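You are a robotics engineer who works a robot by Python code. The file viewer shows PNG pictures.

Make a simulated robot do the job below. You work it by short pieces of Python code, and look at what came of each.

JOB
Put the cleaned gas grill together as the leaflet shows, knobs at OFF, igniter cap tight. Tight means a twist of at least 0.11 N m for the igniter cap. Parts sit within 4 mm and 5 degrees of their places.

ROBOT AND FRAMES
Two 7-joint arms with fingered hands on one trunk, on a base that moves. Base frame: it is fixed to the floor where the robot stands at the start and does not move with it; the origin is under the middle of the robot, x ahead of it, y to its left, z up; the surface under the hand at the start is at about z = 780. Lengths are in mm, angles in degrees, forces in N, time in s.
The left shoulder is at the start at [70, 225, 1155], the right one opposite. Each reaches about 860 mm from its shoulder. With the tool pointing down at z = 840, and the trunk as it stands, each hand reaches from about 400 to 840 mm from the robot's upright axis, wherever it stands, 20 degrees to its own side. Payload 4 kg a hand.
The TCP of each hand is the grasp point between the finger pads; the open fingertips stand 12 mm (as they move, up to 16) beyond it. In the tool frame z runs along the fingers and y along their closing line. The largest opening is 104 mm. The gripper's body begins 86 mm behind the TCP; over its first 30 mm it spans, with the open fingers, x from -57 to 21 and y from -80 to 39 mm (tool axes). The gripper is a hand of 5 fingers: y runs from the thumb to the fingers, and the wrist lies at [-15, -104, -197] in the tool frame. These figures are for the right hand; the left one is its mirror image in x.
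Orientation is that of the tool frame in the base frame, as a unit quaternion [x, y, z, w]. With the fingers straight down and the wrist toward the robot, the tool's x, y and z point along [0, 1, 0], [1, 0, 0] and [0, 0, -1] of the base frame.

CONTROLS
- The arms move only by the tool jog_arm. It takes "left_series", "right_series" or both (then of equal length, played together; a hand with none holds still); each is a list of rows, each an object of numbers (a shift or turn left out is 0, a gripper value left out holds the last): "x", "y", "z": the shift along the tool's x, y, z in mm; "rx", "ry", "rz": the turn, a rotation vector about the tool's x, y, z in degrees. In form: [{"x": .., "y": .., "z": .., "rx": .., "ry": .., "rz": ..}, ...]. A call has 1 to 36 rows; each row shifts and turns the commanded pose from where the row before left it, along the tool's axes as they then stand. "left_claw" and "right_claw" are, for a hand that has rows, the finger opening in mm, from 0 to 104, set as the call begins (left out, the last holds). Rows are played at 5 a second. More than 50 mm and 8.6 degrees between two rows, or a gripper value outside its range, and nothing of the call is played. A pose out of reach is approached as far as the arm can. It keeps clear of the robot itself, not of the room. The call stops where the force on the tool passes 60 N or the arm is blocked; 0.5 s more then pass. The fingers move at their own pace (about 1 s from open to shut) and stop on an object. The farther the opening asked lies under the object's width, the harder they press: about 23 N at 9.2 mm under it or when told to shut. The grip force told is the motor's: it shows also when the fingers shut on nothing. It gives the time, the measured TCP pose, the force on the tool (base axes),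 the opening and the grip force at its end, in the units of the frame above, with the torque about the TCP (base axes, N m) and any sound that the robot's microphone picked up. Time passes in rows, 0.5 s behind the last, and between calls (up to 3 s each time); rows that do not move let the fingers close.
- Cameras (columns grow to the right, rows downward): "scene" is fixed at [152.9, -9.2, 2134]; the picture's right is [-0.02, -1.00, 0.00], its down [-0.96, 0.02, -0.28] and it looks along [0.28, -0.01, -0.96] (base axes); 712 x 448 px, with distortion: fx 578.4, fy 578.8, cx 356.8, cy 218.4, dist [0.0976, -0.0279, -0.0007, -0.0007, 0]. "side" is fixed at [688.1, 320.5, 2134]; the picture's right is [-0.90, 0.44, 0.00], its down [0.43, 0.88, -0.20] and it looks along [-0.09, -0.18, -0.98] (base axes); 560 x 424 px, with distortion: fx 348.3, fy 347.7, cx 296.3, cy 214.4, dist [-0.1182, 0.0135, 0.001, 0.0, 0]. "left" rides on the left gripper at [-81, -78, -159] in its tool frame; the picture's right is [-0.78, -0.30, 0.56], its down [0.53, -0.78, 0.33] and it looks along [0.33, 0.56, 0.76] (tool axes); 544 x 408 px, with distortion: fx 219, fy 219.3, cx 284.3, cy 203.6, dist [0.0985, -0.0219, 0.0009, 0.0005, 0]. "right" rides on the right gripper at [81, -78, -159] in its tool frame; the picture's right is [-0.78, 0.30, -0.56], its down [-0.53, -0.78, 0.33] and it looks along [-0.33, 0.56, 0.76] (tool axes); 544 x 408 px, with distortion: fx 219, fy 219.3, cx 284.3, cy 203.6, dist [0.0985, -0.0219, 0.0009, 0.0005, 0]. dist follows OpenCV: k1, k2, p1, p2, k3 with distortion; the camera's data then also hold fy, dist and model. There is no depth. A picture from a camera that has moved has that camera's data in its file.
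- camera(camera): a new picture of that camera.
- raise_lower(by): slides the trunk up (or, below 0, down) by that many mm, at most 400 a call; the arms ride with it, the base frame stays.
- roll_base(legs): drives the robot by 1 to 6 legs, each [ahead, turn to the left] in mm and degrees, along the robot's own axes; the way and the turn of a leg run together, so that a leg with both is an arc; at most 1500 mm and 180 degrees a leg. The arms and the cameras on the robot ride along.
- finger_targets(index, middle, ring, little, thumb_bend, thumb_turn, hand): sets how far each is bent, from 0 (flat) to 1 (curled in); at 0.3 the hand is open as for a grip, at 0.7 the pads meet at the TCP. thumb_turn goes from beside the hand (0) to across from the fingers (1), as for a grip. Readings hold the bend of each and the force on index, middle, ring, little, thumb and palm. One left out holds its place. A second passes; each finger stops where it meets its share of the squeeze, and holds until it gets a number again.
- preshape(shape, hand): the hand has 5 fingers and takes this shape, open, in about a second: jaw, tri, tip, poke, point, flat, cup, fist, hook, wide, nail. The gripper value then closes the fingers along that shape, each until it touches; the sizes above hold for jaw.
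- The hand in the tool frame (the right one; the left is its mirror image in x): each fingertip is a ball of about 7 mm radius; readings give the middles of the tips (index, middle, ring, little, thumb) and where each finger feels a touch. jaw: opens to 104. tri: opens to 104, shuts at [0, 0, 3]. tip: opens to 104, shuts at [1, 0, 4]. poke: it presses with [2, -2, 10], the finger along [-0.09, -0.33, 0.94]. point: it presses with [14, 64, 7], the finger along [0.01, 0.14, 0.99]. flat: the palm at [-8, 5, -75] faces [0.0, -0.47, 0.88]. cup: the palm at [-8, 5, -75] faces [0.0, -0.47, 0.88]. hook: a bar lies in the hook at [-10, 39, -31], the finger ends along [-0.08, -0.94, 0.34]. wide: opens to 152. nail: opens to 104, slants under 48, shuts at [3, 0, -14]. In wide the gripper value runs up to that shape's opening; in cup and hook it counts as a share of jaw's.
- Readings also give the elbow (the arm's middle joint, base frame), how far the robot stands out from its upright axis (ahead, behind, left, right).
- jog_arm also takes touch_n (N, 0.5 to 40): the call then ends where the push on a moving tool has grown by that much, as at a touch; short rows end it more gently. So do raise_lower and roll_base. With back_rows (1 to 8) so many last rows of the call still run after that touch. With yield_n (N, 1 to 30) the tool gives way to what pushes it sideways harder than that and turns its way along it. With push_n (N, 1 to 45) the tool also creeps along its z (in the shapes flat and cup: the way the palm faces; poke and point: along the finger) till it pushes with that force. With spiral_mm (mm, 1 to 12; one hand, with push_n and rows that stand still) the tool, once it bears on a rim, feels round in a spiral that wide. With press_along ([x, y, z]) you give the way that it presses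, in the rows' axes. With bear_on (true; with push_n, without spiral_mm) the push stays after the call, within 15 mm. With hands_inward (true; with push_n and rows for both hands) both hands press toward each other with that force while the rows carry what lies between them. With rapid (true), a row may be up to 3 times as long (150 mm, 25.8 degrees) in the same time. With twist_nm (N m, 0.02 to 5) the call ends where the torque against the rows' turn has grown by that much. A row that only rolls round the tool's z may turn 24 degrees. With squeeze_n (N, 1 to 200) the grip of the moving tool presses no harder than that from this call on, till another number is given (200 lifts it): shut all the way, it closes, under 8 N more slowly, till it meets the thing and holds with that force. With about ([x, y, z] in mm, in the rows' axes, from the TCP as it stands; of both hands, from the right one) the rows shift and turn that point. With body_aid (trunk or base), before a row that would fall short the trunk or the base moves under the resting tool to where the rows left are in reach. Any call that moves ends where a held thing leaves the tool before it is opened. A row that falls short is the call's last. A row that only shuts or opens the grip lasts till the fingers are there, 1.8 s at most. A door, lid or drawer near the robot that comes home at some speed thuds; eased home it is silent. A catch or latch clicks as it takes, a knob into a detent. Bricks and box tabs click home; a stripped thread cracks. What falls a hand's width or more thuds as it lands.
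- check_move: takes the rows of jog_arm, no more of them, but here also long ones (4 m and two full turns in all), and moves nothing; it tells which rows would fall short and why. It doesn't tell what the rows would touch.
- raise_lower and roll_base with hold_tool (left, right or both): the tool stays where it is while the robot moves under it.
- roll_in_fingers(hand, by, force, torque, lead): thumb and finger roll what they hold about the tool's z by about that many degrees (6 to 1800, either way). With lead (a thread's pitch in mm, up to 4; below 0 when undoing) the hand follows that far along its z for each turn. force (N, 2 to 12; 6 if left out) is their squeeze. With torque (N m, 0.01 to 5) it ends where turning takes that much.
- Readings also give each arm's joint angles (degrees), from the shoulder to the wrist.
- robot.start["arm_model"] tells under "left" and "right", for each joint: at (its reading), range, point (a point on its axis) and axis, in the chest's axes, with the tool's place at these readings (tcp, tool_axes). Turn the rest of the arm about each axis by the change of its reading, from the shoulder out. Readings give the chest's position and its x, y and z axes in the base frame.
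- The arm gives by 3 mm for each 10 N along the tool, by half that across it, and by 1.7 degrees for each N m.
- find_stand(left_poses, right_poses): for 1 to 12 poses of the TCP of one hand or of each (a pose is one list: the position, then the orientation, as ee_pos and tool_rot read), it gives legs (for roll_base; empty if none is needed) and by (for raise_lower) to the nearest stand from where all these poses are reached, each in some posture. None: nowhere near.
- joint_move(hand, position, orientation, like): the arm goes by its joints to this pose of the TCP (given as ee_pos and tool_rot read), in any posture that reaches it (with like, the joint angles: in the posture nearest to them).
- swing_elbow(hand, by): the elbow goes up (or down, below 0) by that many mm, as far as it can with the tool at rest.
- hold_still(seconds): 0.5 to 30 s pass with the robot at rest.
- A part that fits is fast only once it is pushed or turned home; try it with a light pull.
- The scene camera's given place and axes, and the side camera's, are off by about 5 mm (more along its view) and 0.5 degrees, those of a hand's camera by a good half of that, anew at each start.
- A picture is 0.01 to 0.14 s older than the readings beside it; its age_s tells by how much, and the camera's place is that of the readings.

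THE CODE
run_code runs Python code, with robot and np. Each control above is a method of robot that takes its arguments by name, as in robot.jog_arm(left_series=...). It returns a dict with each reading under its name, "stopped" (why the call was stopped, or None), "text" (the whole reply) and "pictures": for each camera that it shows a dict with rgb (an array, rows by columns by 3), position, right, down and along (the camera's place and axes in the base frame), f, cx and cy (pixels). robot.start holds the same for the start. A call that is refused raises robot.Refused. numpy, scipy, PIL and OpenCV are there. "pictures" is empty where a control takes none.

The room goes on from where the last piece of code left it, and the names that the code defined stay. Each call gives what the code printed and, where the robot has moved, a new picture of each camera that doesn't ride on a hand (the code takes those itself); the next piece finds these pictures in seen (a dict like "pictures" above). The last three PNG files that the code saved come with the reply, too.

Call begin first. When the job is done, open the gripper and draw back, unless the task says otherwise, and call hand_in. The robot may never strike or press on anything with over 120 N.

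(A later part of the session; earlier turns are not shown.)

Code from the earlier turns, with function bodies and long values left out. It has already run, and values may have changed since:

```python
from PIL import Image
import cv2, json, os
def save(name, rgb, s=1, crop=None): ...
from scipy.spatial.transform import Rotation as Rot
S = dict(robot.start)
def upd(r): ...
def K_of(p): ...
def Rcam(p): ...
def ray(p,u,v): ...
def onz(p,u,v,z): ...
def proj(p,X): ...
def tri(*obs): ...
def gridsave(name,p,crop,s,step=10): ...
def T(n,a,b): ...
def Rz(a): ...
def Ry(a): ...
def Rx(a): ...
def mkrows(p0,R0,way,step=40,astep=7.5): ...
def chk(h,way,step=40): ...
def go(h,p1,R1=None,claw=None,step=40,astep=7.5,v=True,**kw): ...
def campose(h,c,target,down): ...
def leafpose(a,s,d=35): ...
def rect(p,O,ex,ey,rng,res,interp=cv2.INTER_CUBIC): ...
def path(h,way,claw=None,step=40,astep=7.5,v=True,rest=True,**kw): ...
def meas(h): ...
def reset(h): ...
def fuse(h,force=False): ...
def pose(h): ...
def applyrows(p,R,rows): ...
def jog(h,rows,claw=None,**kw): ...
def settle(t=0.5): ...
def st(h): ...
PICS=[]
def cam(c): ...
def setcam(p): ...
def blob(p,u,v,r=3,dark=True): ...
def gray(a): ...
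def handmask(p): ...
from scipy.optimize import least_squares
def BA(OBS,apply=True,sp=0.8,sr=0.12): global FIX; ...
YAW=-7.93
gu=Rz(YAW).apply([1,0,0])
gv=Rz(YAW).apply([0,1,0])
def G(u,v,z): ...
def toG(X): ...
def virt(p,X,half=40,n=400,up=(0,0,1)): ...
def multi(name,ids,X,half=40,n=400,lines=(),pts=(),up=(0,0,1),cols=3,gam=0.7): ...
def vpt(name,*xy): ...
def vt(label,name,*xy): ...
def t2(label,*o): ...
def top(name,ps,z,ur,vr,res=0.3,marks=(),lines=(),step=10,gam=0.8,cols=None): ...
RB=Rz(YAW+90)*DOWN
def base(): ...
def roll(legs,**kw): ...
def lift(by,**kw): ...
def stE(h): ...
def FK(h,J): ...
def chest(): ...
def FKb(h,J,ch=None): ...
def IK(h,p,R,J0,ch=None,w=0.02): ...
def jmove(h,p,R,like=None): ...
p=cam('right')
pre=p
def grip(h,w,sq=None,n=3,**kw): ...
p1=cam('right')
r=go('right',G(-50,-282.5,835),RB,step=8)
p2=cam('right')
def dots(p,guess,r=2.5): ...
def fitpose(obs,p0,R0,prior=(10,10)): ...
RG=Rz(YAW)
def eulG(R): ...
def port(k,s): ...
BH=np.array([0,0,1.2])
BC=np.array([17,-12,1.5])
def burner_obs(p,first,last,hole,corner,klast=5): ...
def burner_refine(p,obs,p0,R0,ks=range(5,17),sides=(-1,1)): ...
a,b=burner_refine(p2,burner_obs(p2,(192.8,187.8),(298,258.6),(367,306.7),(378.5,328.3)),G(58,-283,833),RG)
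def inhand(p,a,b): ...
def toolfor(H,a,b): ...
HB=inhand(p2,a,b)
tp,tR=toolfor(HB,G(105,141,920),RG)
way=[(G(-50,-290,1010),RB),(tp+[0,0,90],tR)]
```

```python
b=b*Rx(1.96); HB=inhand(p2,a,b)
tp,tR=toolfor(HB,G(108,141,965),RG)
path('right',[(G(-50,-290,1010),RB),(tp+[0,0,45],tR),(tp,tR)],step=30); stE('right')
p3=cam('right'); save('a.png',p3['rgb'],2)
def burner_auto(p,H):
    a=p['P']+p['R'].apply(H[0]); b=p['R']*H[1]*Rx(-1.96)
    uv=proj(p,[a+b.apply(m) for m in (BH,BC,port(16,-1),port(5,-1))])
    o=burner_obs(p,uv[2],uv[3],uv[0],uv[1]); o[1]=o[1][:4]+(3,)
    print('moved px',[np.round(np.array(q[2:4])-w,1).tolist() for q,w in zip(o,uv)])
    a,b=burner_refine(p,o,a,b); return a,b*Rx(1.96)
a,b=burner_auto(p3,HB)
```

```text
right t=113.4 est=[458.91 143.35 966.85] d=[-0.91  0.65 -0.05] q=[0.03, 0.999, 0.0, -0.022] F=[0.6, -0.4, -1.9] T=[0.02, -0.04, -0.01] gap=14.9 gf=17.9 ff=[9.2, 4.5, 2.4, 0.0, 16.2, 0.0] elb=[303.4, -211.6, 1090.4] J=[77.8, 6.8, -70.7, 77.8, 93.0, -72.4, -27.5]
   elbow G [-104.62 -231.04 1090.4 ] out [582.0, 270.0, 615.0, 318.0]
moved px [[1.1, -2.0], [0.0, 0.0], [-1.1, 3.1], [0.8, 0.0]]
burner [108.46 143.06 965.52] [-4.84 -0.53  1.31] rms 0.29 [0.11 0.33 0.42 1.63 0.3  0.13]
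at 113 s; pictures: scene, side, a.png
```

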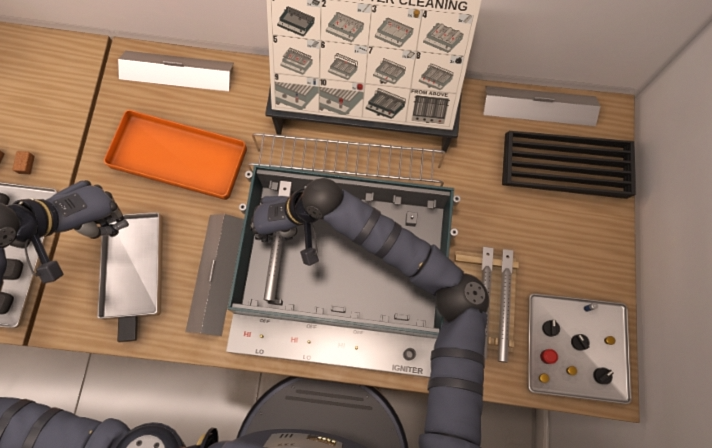

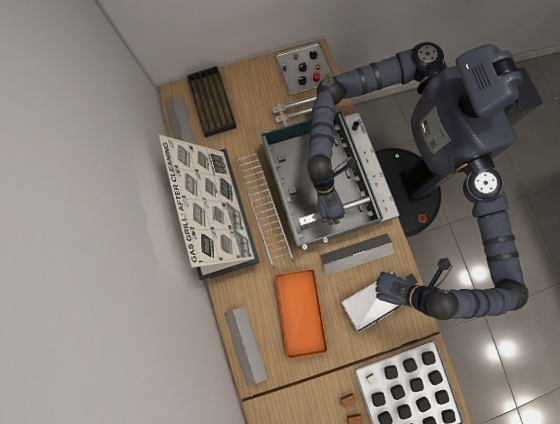

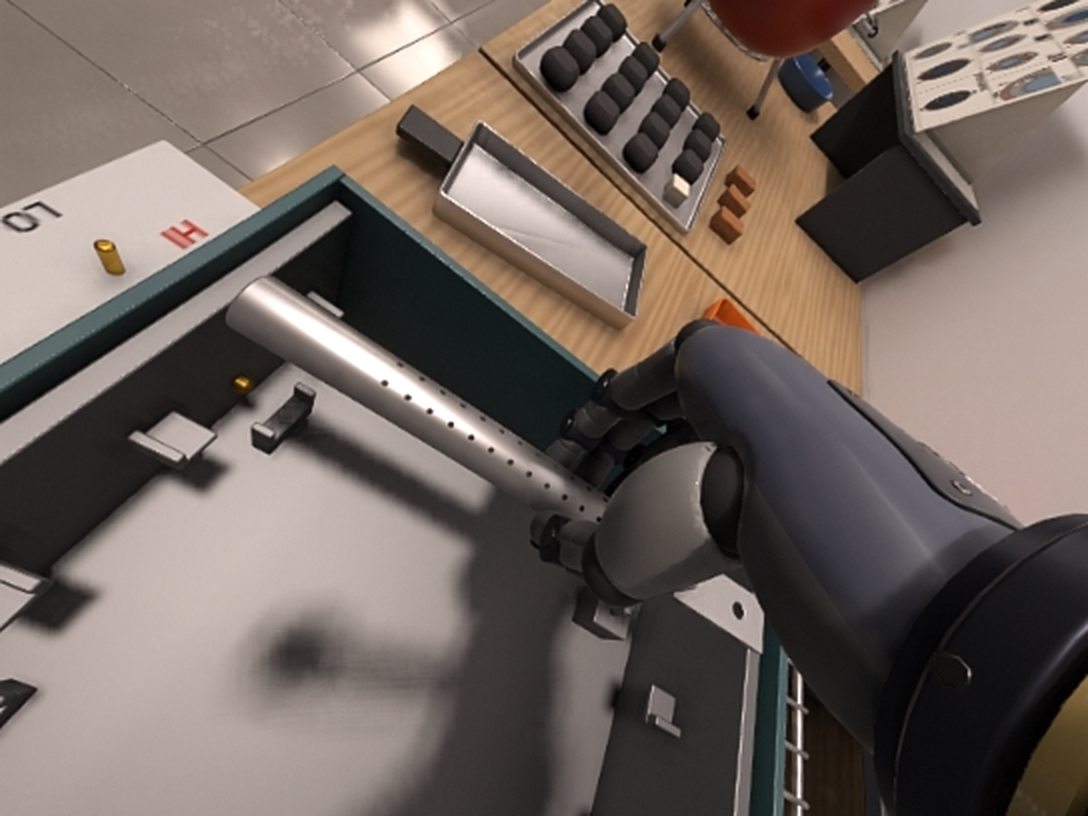

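```python
HB=inhand(p3,a,b)
RBt=RG*Rx(-2)
tp,tR=toolfor(HB,G(106,141,918),RBt)
go('right',tp,tR,step=15); stE('right')
p4=cam('right'); a,b=burner_auto(p4,HB); HB=inhand(p4,a,b)
def box(u0,u1,v0,v1,z): return [G(u0,v0,z),G(u1,v0,z),G(u1,v1,z),G(u0,v1,z),G(u0,v0,z)]
def seatview(p,v0,name):
    L=[box(94,119.5,v0-11.5,v0+11.5,869),[G(105,v0,869),G(105,v0,885.5)],box(-123.5,-113.5,v0-16,v0-12.5,872.3),box(-123.5,-113.5,v0+12.5,v0+16,872.3)]
    multi('t1.png',[p['id']],G(105,v0,890),40,550,lines=L); multi('t2.png',[p['id']],G(-120,v0,885),40,550,lines=L,pts=[G(-137,v0,874)])
    o=Image.new('RGB',(1100,550)); o.paste(Image.open('t1.png'),(0,0)); o.paste(Image.open('t2.png'),(550,0)); o.save(name); os.remove('t1.png'); os.remove('t2.png')
seatview(p4,141,'a.png'); save('b.png',p4['rgb'],2)
```

```text
right t=115.2 est=[456.69 144.   920.22] d=[ 1.31 -0.6  -1.22] q=[0.041, 0.999, 0.01, -0.026] F=[0.0, -1.0, -1.4] T=[0.03, -0.02, 0.01] gap=14.9 gf=17.2 ff=[9.2, 4.6, 2.3, 0.0, 16.3, 0.1] elb=[293.9, -216.1, 1066.6] J=[73.6, 8.2, -73.3, 78.3, 91.2, -67.6, -28.6]
   elbow G [-113.41 -236.81 1066.6 ] out [582.0, 270.0, 615.0, 325.0]
moved px [[0.1, -0.0], [0.0, 0.0], [-0.3, 0.4], [0.2, 0.1]]
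burner [106.16 140.94 918.02] [-3.65 -0.06 -0.03] rms 0.26 [0.12 0.33 0.42 1.65 0.33 0.14]
at 115 s; pictures: scene, side, a.png, b.png
```

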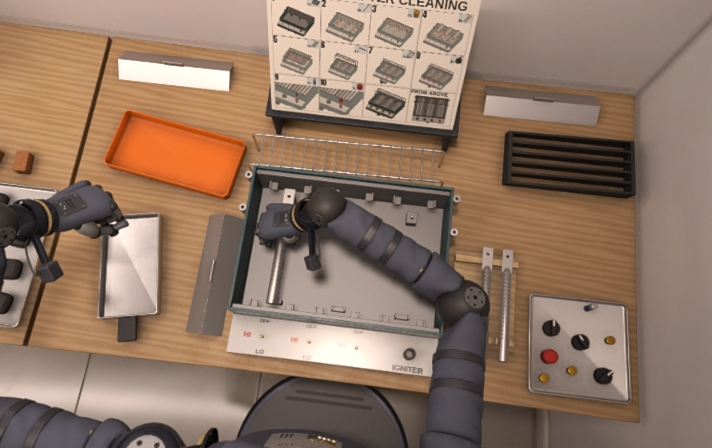

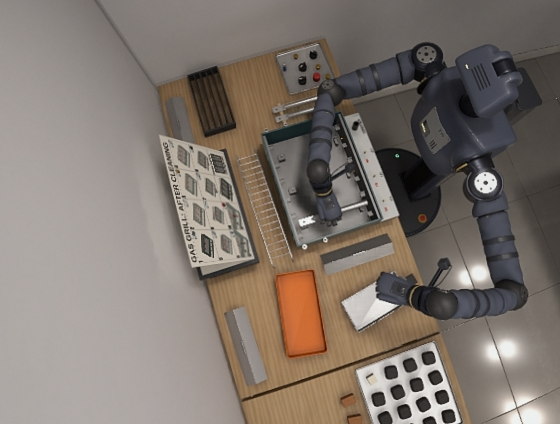

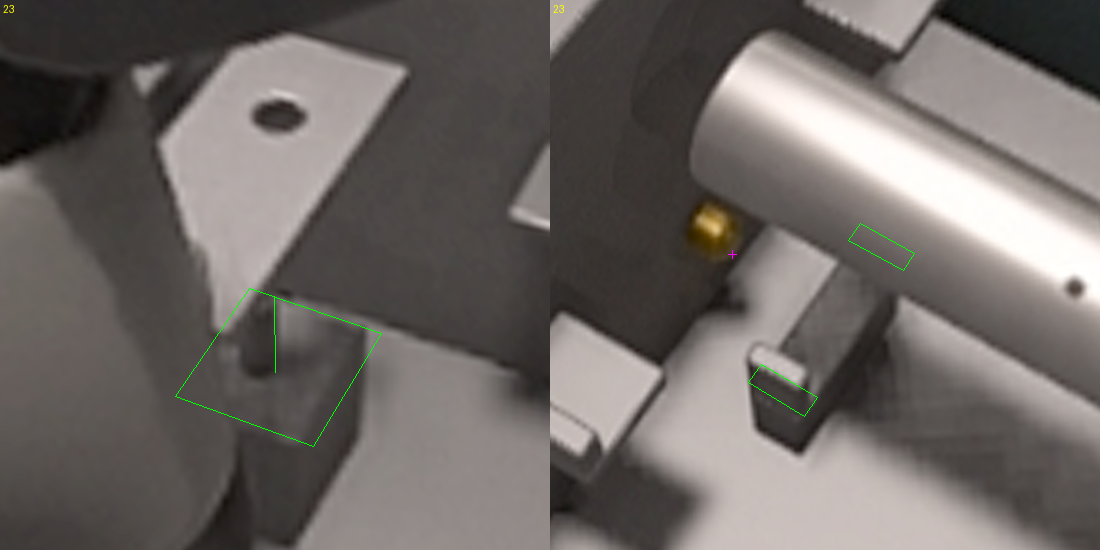

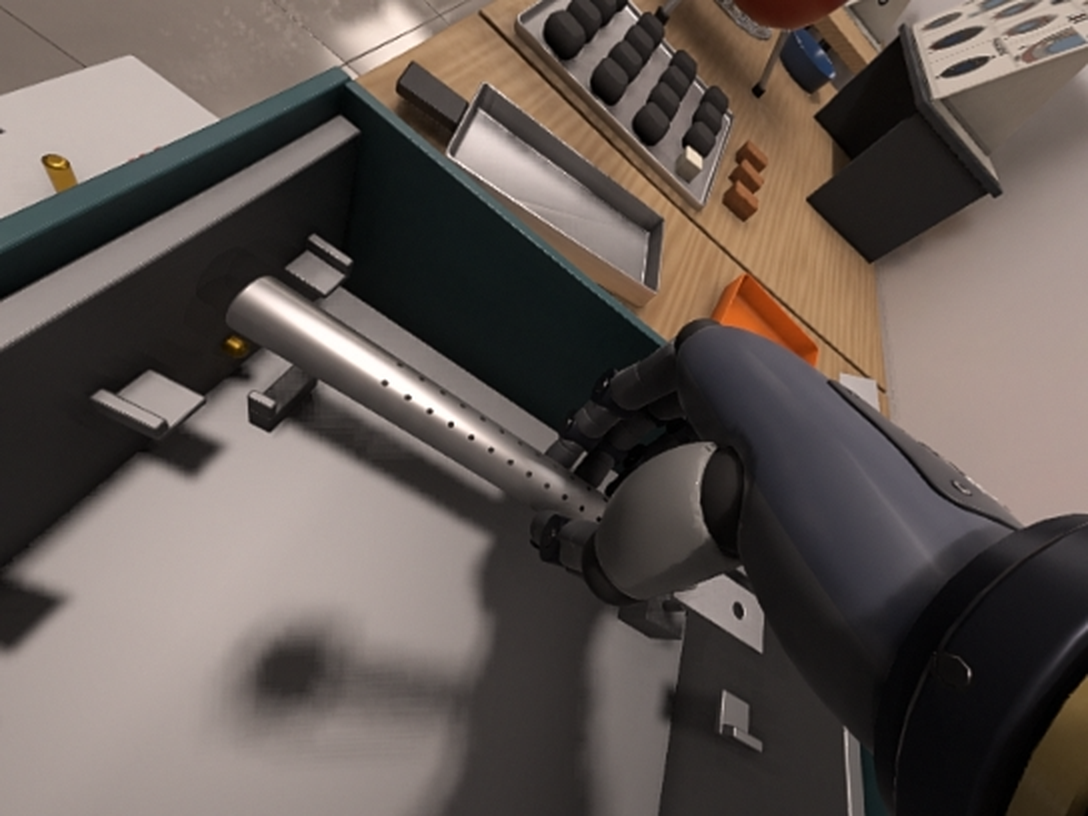

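```python
def vuv(p,X,half,n,x,y,up=(0,0,1)):
    _,ex,ey=virt(p,X,half,8,up); return proj(p,X+ex*(x/n*2*half-half)+ey*(half-y/n*2*half))[0]
def locate(p,obs,sp=2.5,sr=0.3,apply=True):
    "obs (X,u,v,sigma): correct hand pose of this picture. returns the shift (true - assumed)"
    def mk(x):
        q=dict(p); q['P']=p['P']+x[:3]; q['R']=Rot.from_rotvec(np.radians(x[3:]))*p['R']; setcam(q); return q
    def f(x):
        q=mk(x); return np.r_[np.concatenate([(proj(q,X)[0]-[u,v])/s for X,u,v,s in obs]),x[:3]/sp,x[3:]/sr]
    s=least_squares(f,np.zeros(6),loss='soft_l1'); q=mk(s.x); sd=np.sqrt(np.diag(np.linalg.inv(s.jac.T@s.jac)))
    print('shift G',RG.inv().apply(s.x[:3]),'rot',RG.inv().apply(s.x[3:]),'sd',sd,'res',[np.round(proj(q,X)[0]-[u,v],1).tolist() for X,u,v,_ in obs])
    return q
obs=[(G(105,141,885.5),*vuv(p4,G(105,141,890),40,550,259,299),0.6),(G(105,141,869),*vuv(p4,G(105,141,890),40,550,258,368),0.6),
(G(119.5,129.5,869),*vuv(p4,G(105,141,890),40,550,367,331),0.6),
(G(-137,141,874),*vuv(p4,G(-120,141,885),40,550,716-550,230),0.8),(G(-118.5,126.8,872.3),*vuv(p4,G(-120,141,885),40,550,778-550,365),0.5),
(G(-152.3,213.2,954.8),347/2,80/2,1),(G(-143,211.6,944),361/2-.25,131/2-.25,1),(G(-133.6,95.5,902.6),130/2-.25,411/2-.25,0.8),(G(134.3,95.3,903),742/2-.25,739/2-.25,1),(G(-197.3,150.2,909.3),56/2-.25,162/2-.25,0.8)]
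q4=locate(p4,obs); PICS[p4['id']]=q4; seatview(q4,141,'a.png')
print(toG(q4['P']+q4['R'].apply(HB[0])),eulG(q4['R']*HB[1]))
```

```text
shift G [ 1.68 -1.7  -0.99] rot [ 0.02 -0.15 -0.05] sd [0.43 0.31 0.44 0.27 0.23 0.14] res [[0.2, -0.0], [-0.7, 0.2], [-0.5, -0.1], [2.7, 1.7], [-0.1, 1.3], [-2.8, -0.5], [-0.5, -1.2], [-0.1, -0.3], [1.1, 0.0], [1.8, -0.6]]
[107.85 139.16 917.31] [-1.67 -0.21 -0.08]
at 115 s; pictures: a.png
```

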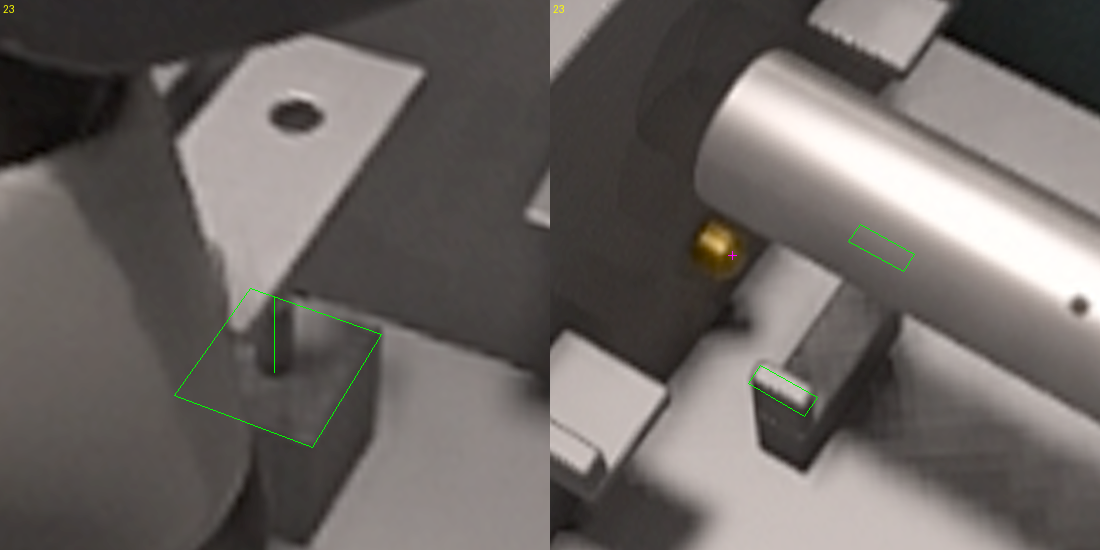

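```python
def rel(h,du=0,dv=0,dz=0,R=None,**kw):
    p,R0=pose(h); return go(h,p+gu*du+gv*dv+[0,0,dz],R if R is not None else R0,**kw)
z0=pose('right')[0][2]
rel('right',-2.6,1.9,-15,step=10); rel('right',0,0,-11,step=6)
p5=cam('right')
r=rel('right',0,0,-23,step=2,touch_n=3); print('down',z0-pose('right')[0][2])
p6=cam('right'); seatview(p5,141,'a.png'); seatview(p6,141,'b.png')
```

```text
right t=116.4 est=[454.48 146.19 905.18] d=[ 0.92 -0.49 -0.38] q=[0.041, 0.999, 0.01, -0.027] F=[-0.3, 1.1, -1.1] T=[0.03, -0.01, 0.0] gap=14.9 gf=18.2 ff=[9.6, 4.5, 2.1, 0.1, 16.2, 0.0] elb=[294.4, -214.6, 1060.9] J=[72.1, 8.0, -73.9, 78.3, 90.1, -66.5, -28.9]
right t=117.8 est=[454.44 146.18 894.16] d=[-0.34 -0.08 -0.16] q=[0.041, 0.999, 0.01, -0.027] F=[1.1, 0.1, -0.3] T=[0.02, -0.06, 0.0] gap=14.9 gf=18.8 ff=[9.7, 4.6, 2.0, 0.0, 16.2, 0.0] elb=[291.2, -213.3, 1053.3] J=[71.1, 7.9, -74.3, 77.9, 89.5, -65.8, -29.5]
STOPPED stopped in row 9 (right hand): the force on the tool changed by as much as was asked; the commanded pose now lies on the row's line, as far along as the tool got
right t=120.6 est=[454.44 146.18 881.6 ] d=[0.86 0.42 0.2 ] q=[0.041, 0.999, 0.009, -0.027] F=[1.1, -1.1, -0.9] T=[0.02, -0.02, -0.01] gap=14.9 gf=18.1 ff=[9.1, 4.5, 1.9, 0.0, 17.2, 0.1] elb=[291.9, -211.4, 1045.3] J=[69.9, 7.7, -74.7, 77.2, 88.7, -65.0, -30.3]
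   err [  0.     0.   -10.44]
down 38.6200033605387
at 121 s; pictures: scene, side, a.png, b.png
```

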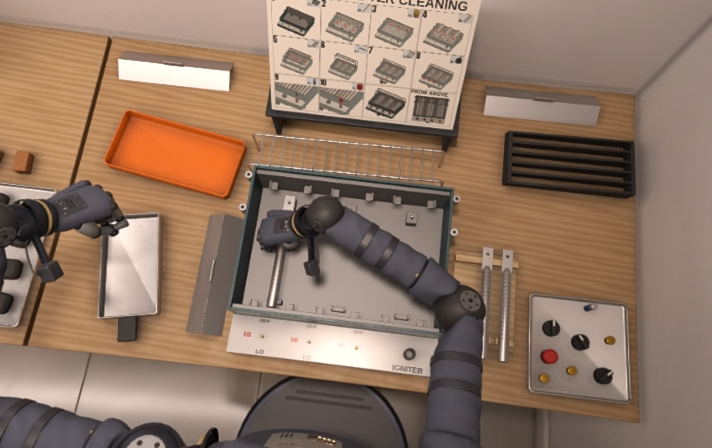

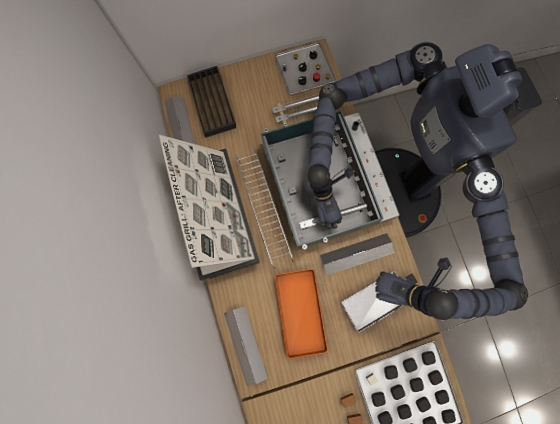

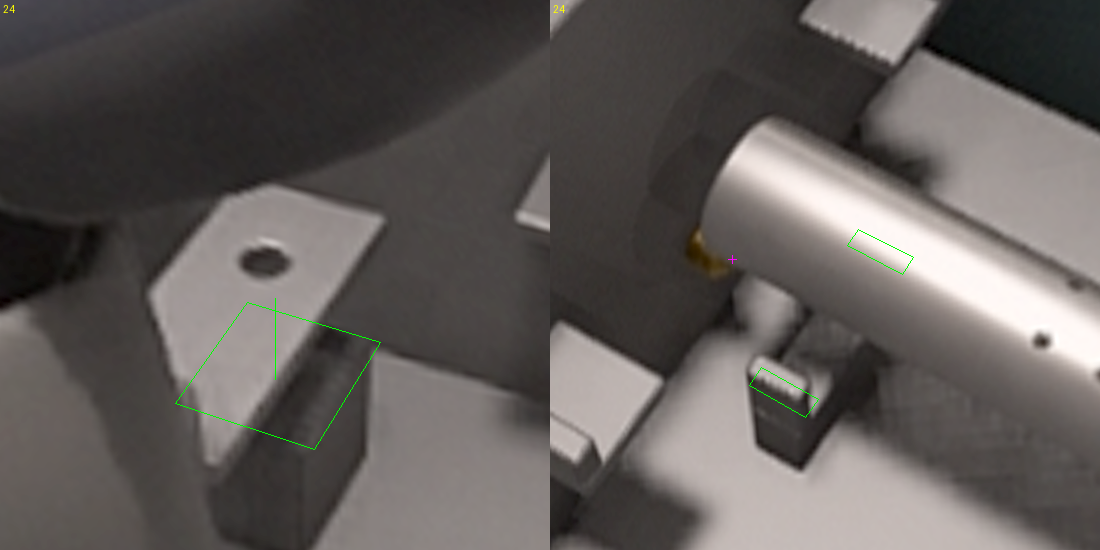

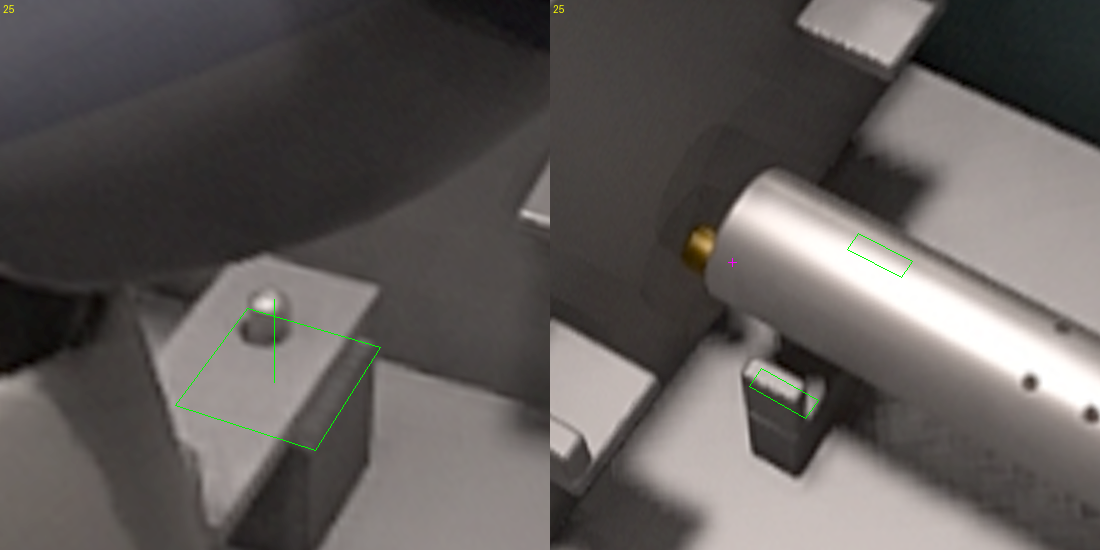

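```python
r=rel('right',0.3,-0.3,-11,step=1.5,touch_n=5); print('down',z0-pose('right')[0][2])
p6=cam('right'); seatview(p6,141,'a.png'); a,b=burner_auto(p6,HB)
```

```text
STOPPED stopped in row 8 (right hand): the force on the tool changed by as much as was asked; the commanded pose now lies on the row's line, as far along as the tool got
right t=123.7 est=[454.61 145.96 874.37] d=[1.99 0.44 0.03] q=[0.041, 0.999, 0.01, -0.027] F=[-0.2, 0.0, 0.3] T=[-0.02, -0.04, 0.0] gap=14.9 gf=17.6 ff=[9.3, 4.9, 2.4, 0.0, 17.0, 0.0] elb=[287.7, -211.7, 1041.5] J=[69.1, 7.8, -74.8, 76.9, 88.4, -64.6, -31.0]
   err [ 0.09 -0.12 -3.77]
down 45.85280111761563
moved px [[0.9, 0.5], [0.0, 0.0], [-0.4, 0.4], [0.0, 0.2]]
burner [103.84 142.14 873.21] [-2.33 -0.48 -0.31] rms 0.26 [0.11 0.34 0.42 1.69 0.34 0.14]
at 124 s; pictures: scene, side, a.png
```

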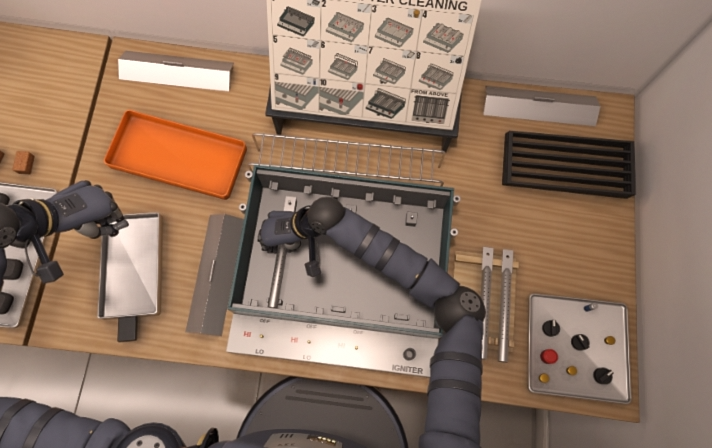

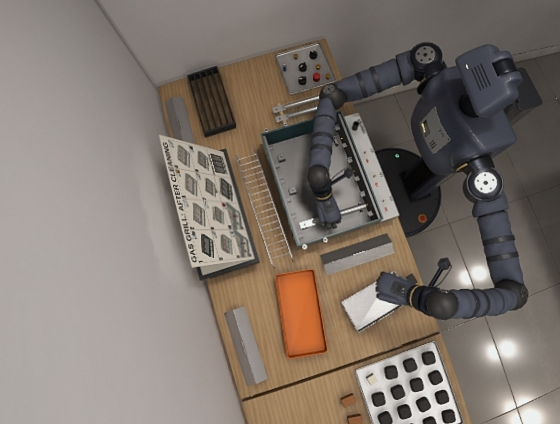

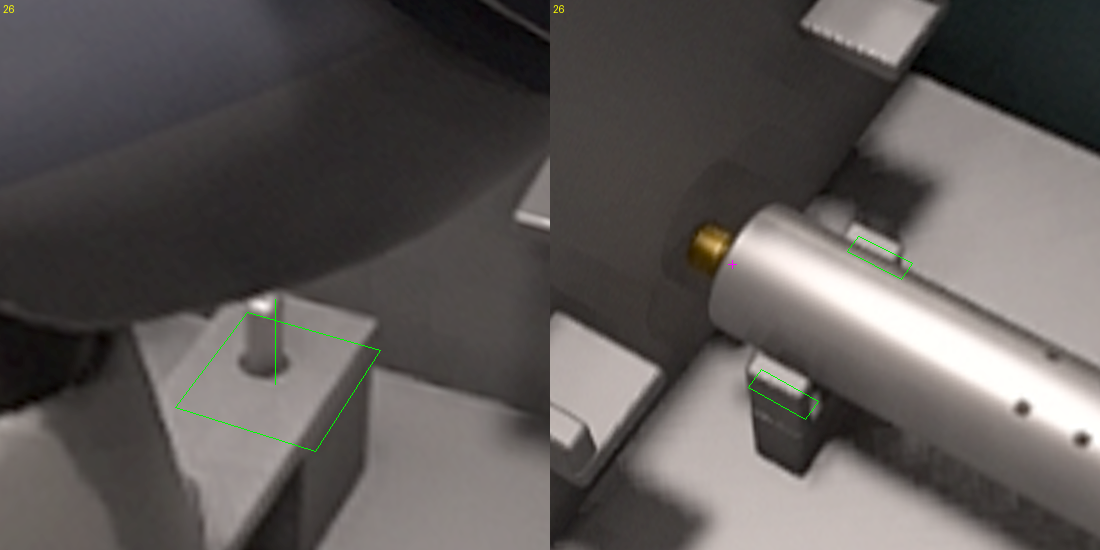

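```python
grip('right',38)
rel('right',0,0,50,step=15); p7=cam('right'); save('a.png',p7['rgb'],2)
path('right',[(G(-3,130,1010),RB),(G(-50,-328.5,1010),RB),(G(-50,-328.5,900),RB)],claw=32); stE('right')
p=cam('right'); top('b.png',[p],807,(-200,90),(-400,-255),0.27,marks=[(58,-283.4),(58,-329.4),(58,-375.5)])
```

```text
right t=126.0 est=[454.61 145.96 874.37] d=[ 1.99  0.64 -0.17] q=[0.041, 0.999, 0.01, -0.027] F=[-0.9, -0.3, -0.2] T=[-0.01, 0.01, 0.01] gap=36.6 gf=0.1 ff=[0.0, 0.0, 0.0, 0.0, 0.0, 0.0] elb=[287.7, -211.7, 1041.5] J=[69.1, 7.8, -74.8, 76.9, 88.4, -64.6, -31.0]
   tips [[6.1, 26.8, 3.7], [-10.8, 25.9, 4.3], [-28.0, 26.9, 0.4], [-43.1, 27.5, -12.2], [-0.3, -27.0, 2.7]]
right t=127.7 est=[454.6  146.12 924.88] d=[-0.    0.58  0.22] q=[0.041, 0.999, 0.01, -0.027] F=[-0.8, 0.3, 1.3] T=[0.01, -0.03, 0.02] gap=36.6 gf=0.0 ff=[0.1, 0.0, 0.0, 0.0, 0.1, 0.0] elb=[295.6, -211.8, 1063.8] J=[73.3, 7.5, -72.1, 78.6, 90.1, -68.7, -27.7]
right t=132.3 est=[ 344.47 -315.08  900.01] d=[ 1.93  2.68 -0.01] q=[0.067, 0.998, -0.002, -0.001] F=[0.5, 0.4, -0.4] T=[-0.01, -0.01, 0.02] gap=31.7 gf=0.1 ff=[0.1, 0.0, 0.0, 0.0, 0.0, 0.0] elb=[41.4, -465.5, 1095.7] J=[56.4, 72.9, -57.8, 96.2, 115.7, -78.7, -73.2]
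   elbow G [-329.09 -518.66 1095.7 ] out [514.0, 270.0, 615.0, 604.0]
at 132 s; pictures: scene, side, a.png, b.png
```

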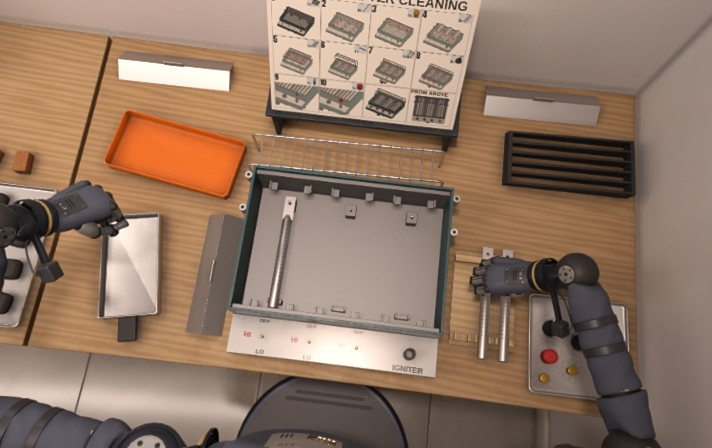

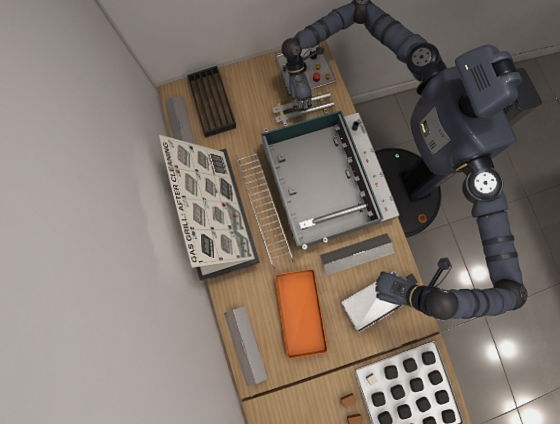

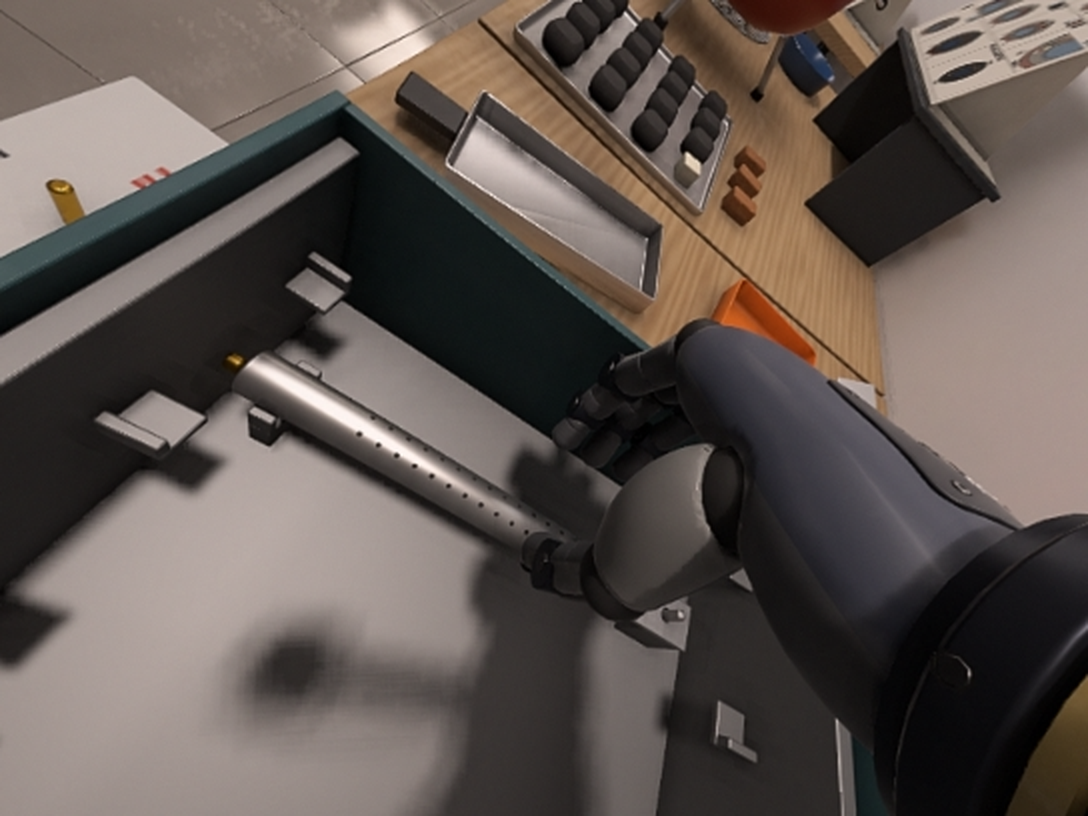

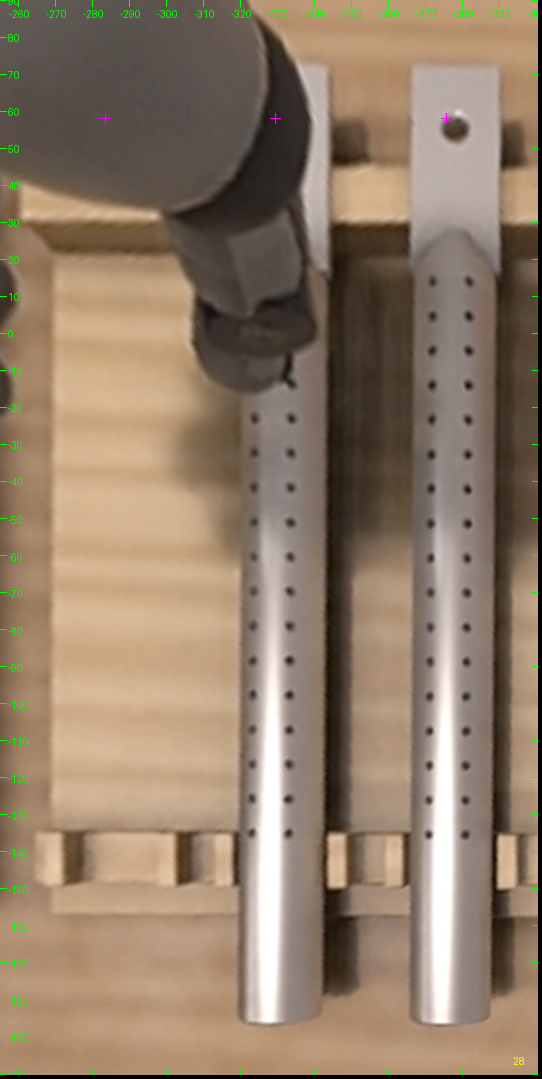

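```python
go('right',G(-52,-331,850),RB,step=25)
r=go('right',G(-52,-331,808.5),RB,step=8,touch_n=5)
pre=cam('right'); save('a.png',pre['rgb'],2)
if not r['stopped']:
    grip('right',0,18)
    rel('right',0,0,26,step=8); p2=cam('right'); gridsave('b.png',p2,(100,120,400,340),4)
```

```text
right t=133.7 est=[ 341.99 -317.84  850.03] d=[1.41 0.14 0.07] q=[0.067, 0.998, -0.001, -0.001] F=[0.3, 0.4, 0.2] T=[-0.01, -0.02, 0.01] gap=31.7 gf=0.1 ff=[0.0, 0.0, 0.1, 0.0, 0.0, 0.1] elb=[35.2, -462.8, 1085.7] J=[50.8, 72.1, -59.3, 94.0, 114.5, -73.8, -78.3]
right t=136.3 est=[ 341.72 -317.68  807.91] d=[-0.12  1.18 -2.01] q=[0.07, 0.998, -0.001, -0.001] F=[0.2, 0.5, 0.0] T=[-0.04, -0.02, 0.03] gap=31.8 gf=0.1 ff=[0.0, 0.0, 0.0, 0.0, 0.3, 0.0] elb=[41.4, -461.1, 1072.2] J=[46.6, 70.2, -60.4, 91.2, 113.3, -69.7, -81.8]
right t=138.4 est=[ 341.72 -317.68  807.91] d=[-0.02  0.88 -2.01] q=[0.07, 0.998, 0.0, -0.001] F=[0.1, -1.2, -0.7] T=[0.02, -0.01, 0.05] gap=16.3 gf=17.8 ff=[8.8, 4.4, 3.2, 0.1, 16.8, 0.1] elb=[39.9, -461.9, 1069.4] J=[46.6, 70.2, -60.4, 91.1, 113.3, -69.8, -81.9]
   tips [[7.1, 15.0, 3.7], [-10.0, 14.8, 2.7], [-28.0, 14.4, 0.3], [-42.6, 10.9, -11.9], [1.6, -17.8, 2.7]]
right t=140.1 est=[ 341.81 -317.57  833.54] d=[ 0.69  0.77 -1.54] q=[0.07, 0.998, 0.0, 0.0] F=[-0.2, 0.0, -1.1] T=[0.01, -0.06, 0.0] gap=15.6 gf=18.0 ff=[8.9, 4.3, 2.6, 0.0, 15.9, 0.1] elb=[38.0, -463.5, 1077.7] J=[48.3, 71.6, -59.0, 93.2, 113.8, -72.0, -79.4]
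at 140 s; pictures: scene, side, a.png, b.png
```

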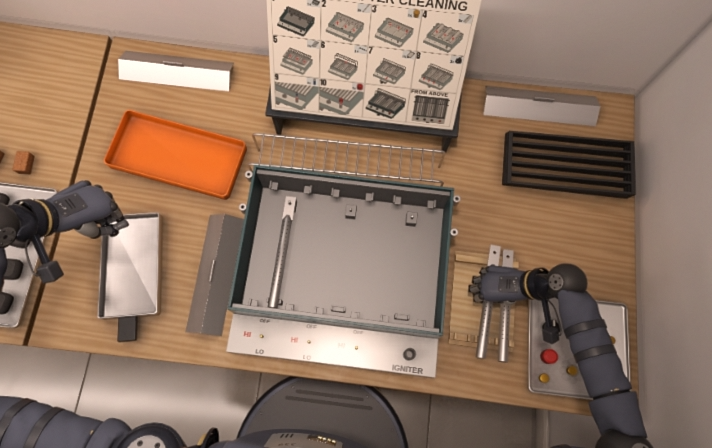

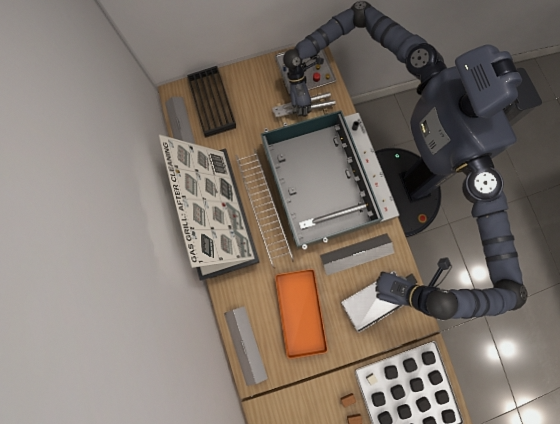

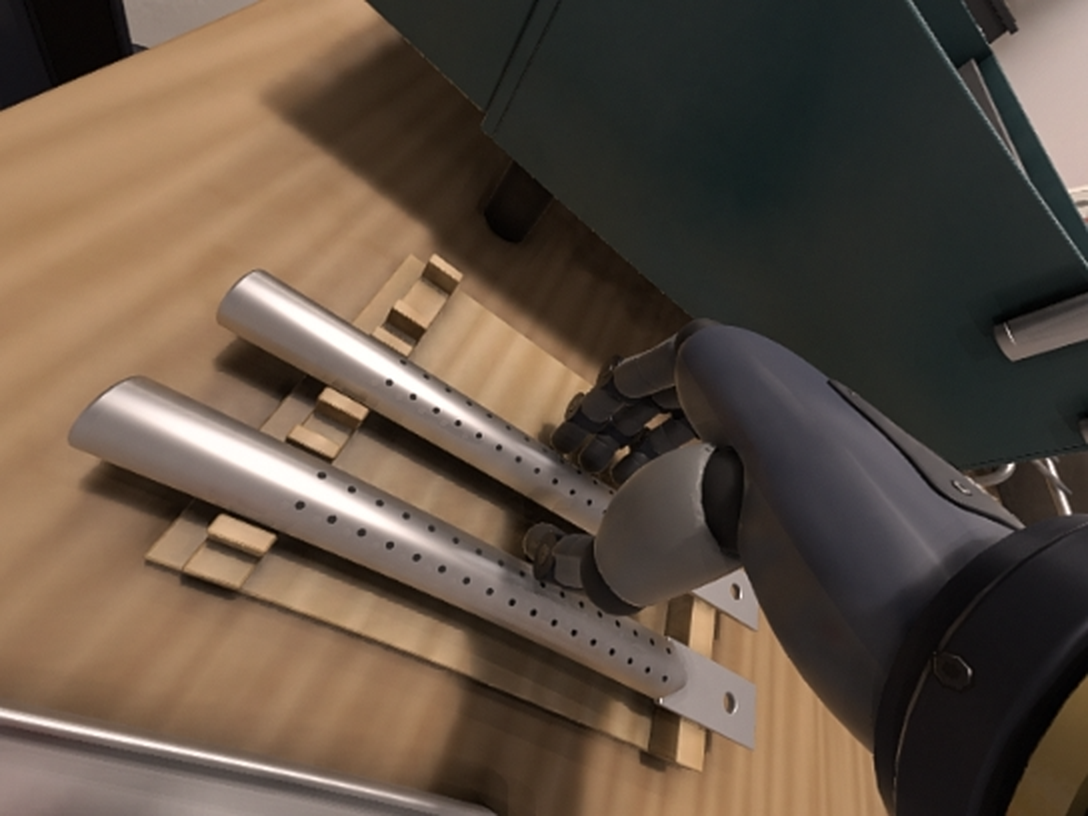

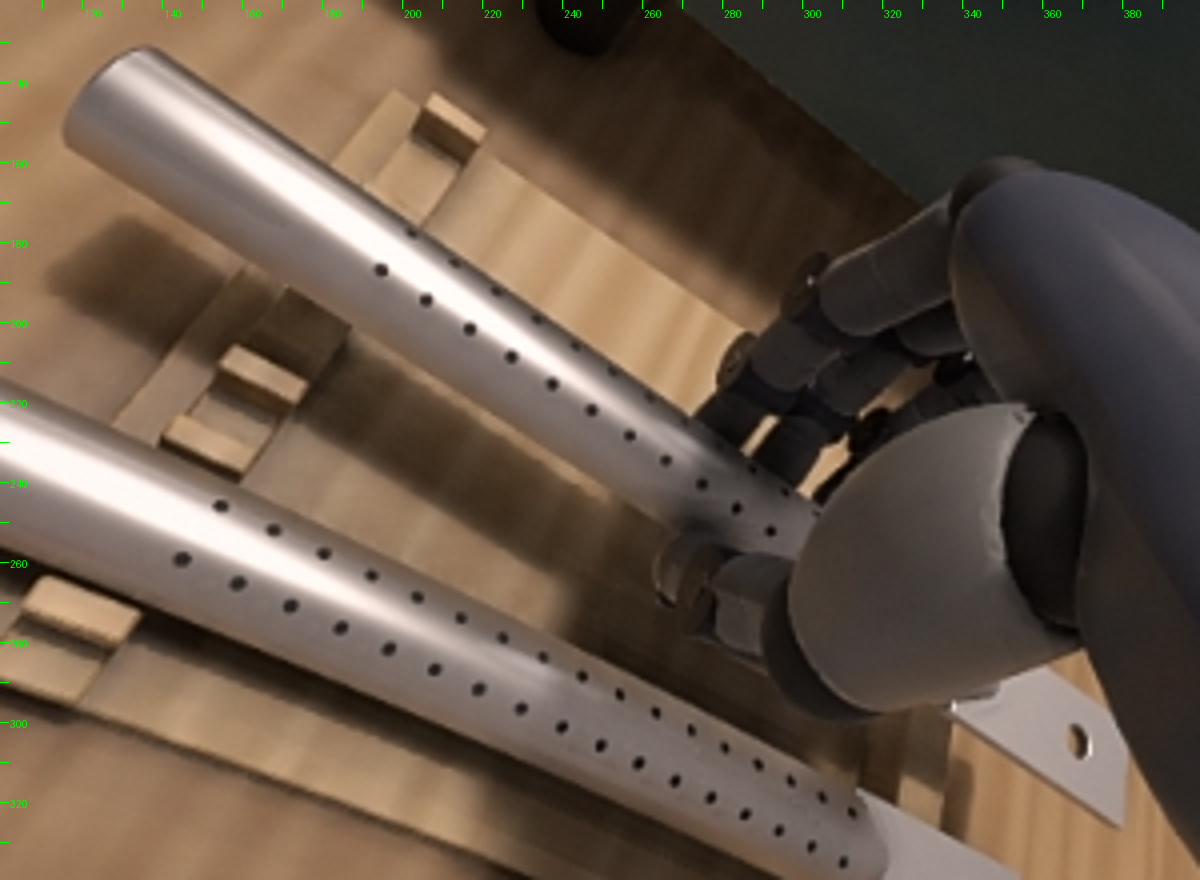

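```python
def burner_fit(p,first,last,hole,corner,klast):
    a,b=burner_refine(p,burner_obs(p,first,last,hole,corner,klast),p['P']+p['R'].apply(HB[0]),p['R']*HB[1],ks=range(6,17)); return a,b*Rx(1.96)
def burner_auto(p,H):
    a=p['P']+p['R'].apply(H[0]); b=p['R']*H[1]*Rx(-1.96)
    uv=proj(p,[a+b.apply(m) for m in (BH,BC,port(16,-1),port(7,-1))])
    o=burner_obs(p,uv[2],uv[3],uv[0],uv[1],7); o[1]=o[1][:4]+(3,)
    print('moved px',[np.round(np.array(q[2:4])-w,1).tolist() for q,w in zip(o,uv)])
    a,b=burner_refine(p,o,a,b,ks=range(6,17)); return a,b*Rx(1.96)
a,b=burner_fit(p2,(194.5,187),(292,252),(368.5,304.3),(379.5,326),6); HB=inhand(p2,a,b)
def carry_burner(v0):
    global HB,p4
    P,R=pose('right')
    tp,tR=toolfor(HB,G(108,v0,965),RG)
    path('right',[(np.array([P[0],P[1],1010]),R),(tp+[0,0,45],tR),(tp,tR)],step=30)
    p3=cam('right'); HB=inhand(p3,*burner_auto(p3,HB))
    tp,tR=toolfor(HB,G(106,v0,920),RBt); go('right',tp,tR,step=15); stE('right')
    p4=cam('right'); HB=inhand(p4,*burner_auto(p4,HB)); seatview(p4,v0,'a.png'); save('b.png',p4['rgb'],2)
carry_burner(0.4)
```

```text
burner [  55.7  -338.1   837.71] [-1.66 -2.21 -4.03] rms 0.64 [0.14 0.38 0.7  1.9  0.58 0.17]
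right t=145.1 est=[438.96   2.79 964.9 ] d=[ 0.14 -1.69 -0.5 ] q=[0.035, 0.999, -0.003, -0.019] F=[0.3, 0.0, -1.4] T=[-0.02, -0.04, -0.02] gap=15.3 gf=18.5 ff=[9.2, 4.4, 3.7, 0.1, 17.4, 0.0] elb=[252.5, -324.8, 1075.9] J=[73.8, 28.3, -65.5, 92.8, 97.9, -77.2, -33.2]
moved px [[1.5, 0.1], [0.0, 0.0], [0.7, 1.0], [0.8, -0.1]]
burner [108.79   0.3  965.87] [-4.22 -0.77 -0.01] rms 0.29 [0.12 0.35 0.46 1.69 0.34 0.14]
right t=146.8 est=[436.33   3.21 920.19] d=[ 1.07 -0.31 -1.79] q=[0.035, 0.999, 0.002, -0.026] F=[-0.8, 0.1, -1.4] T=[-0.02, -0.04, -0.02] gap=15.3 gf=18.2 ff=[9.2, 4.5, 3.7, 0.1, 17.2, 0.1] elb=[243.4, -326.0, 1054.4] J=[69.5, 28.7, -67.9, 92.0, 96.2, -73.4, -36.1]
   elbow G [-148.27 -352.63 1054.4 ] out [585.0, 270.0, 615.0, 443.0]
moved px [[0.3, -0.0], [0.0, 0.0], [-0.2, 0.4], [0.1, -0.0]]
burner [106.17   0.28 919.86] [-4.04 -0.1  -0.06] rms 0.26 [0.12 0.35 0.44 1.67 0.34 0.14]
at 147 s; pictures: scene, side, a.png, b.png
```

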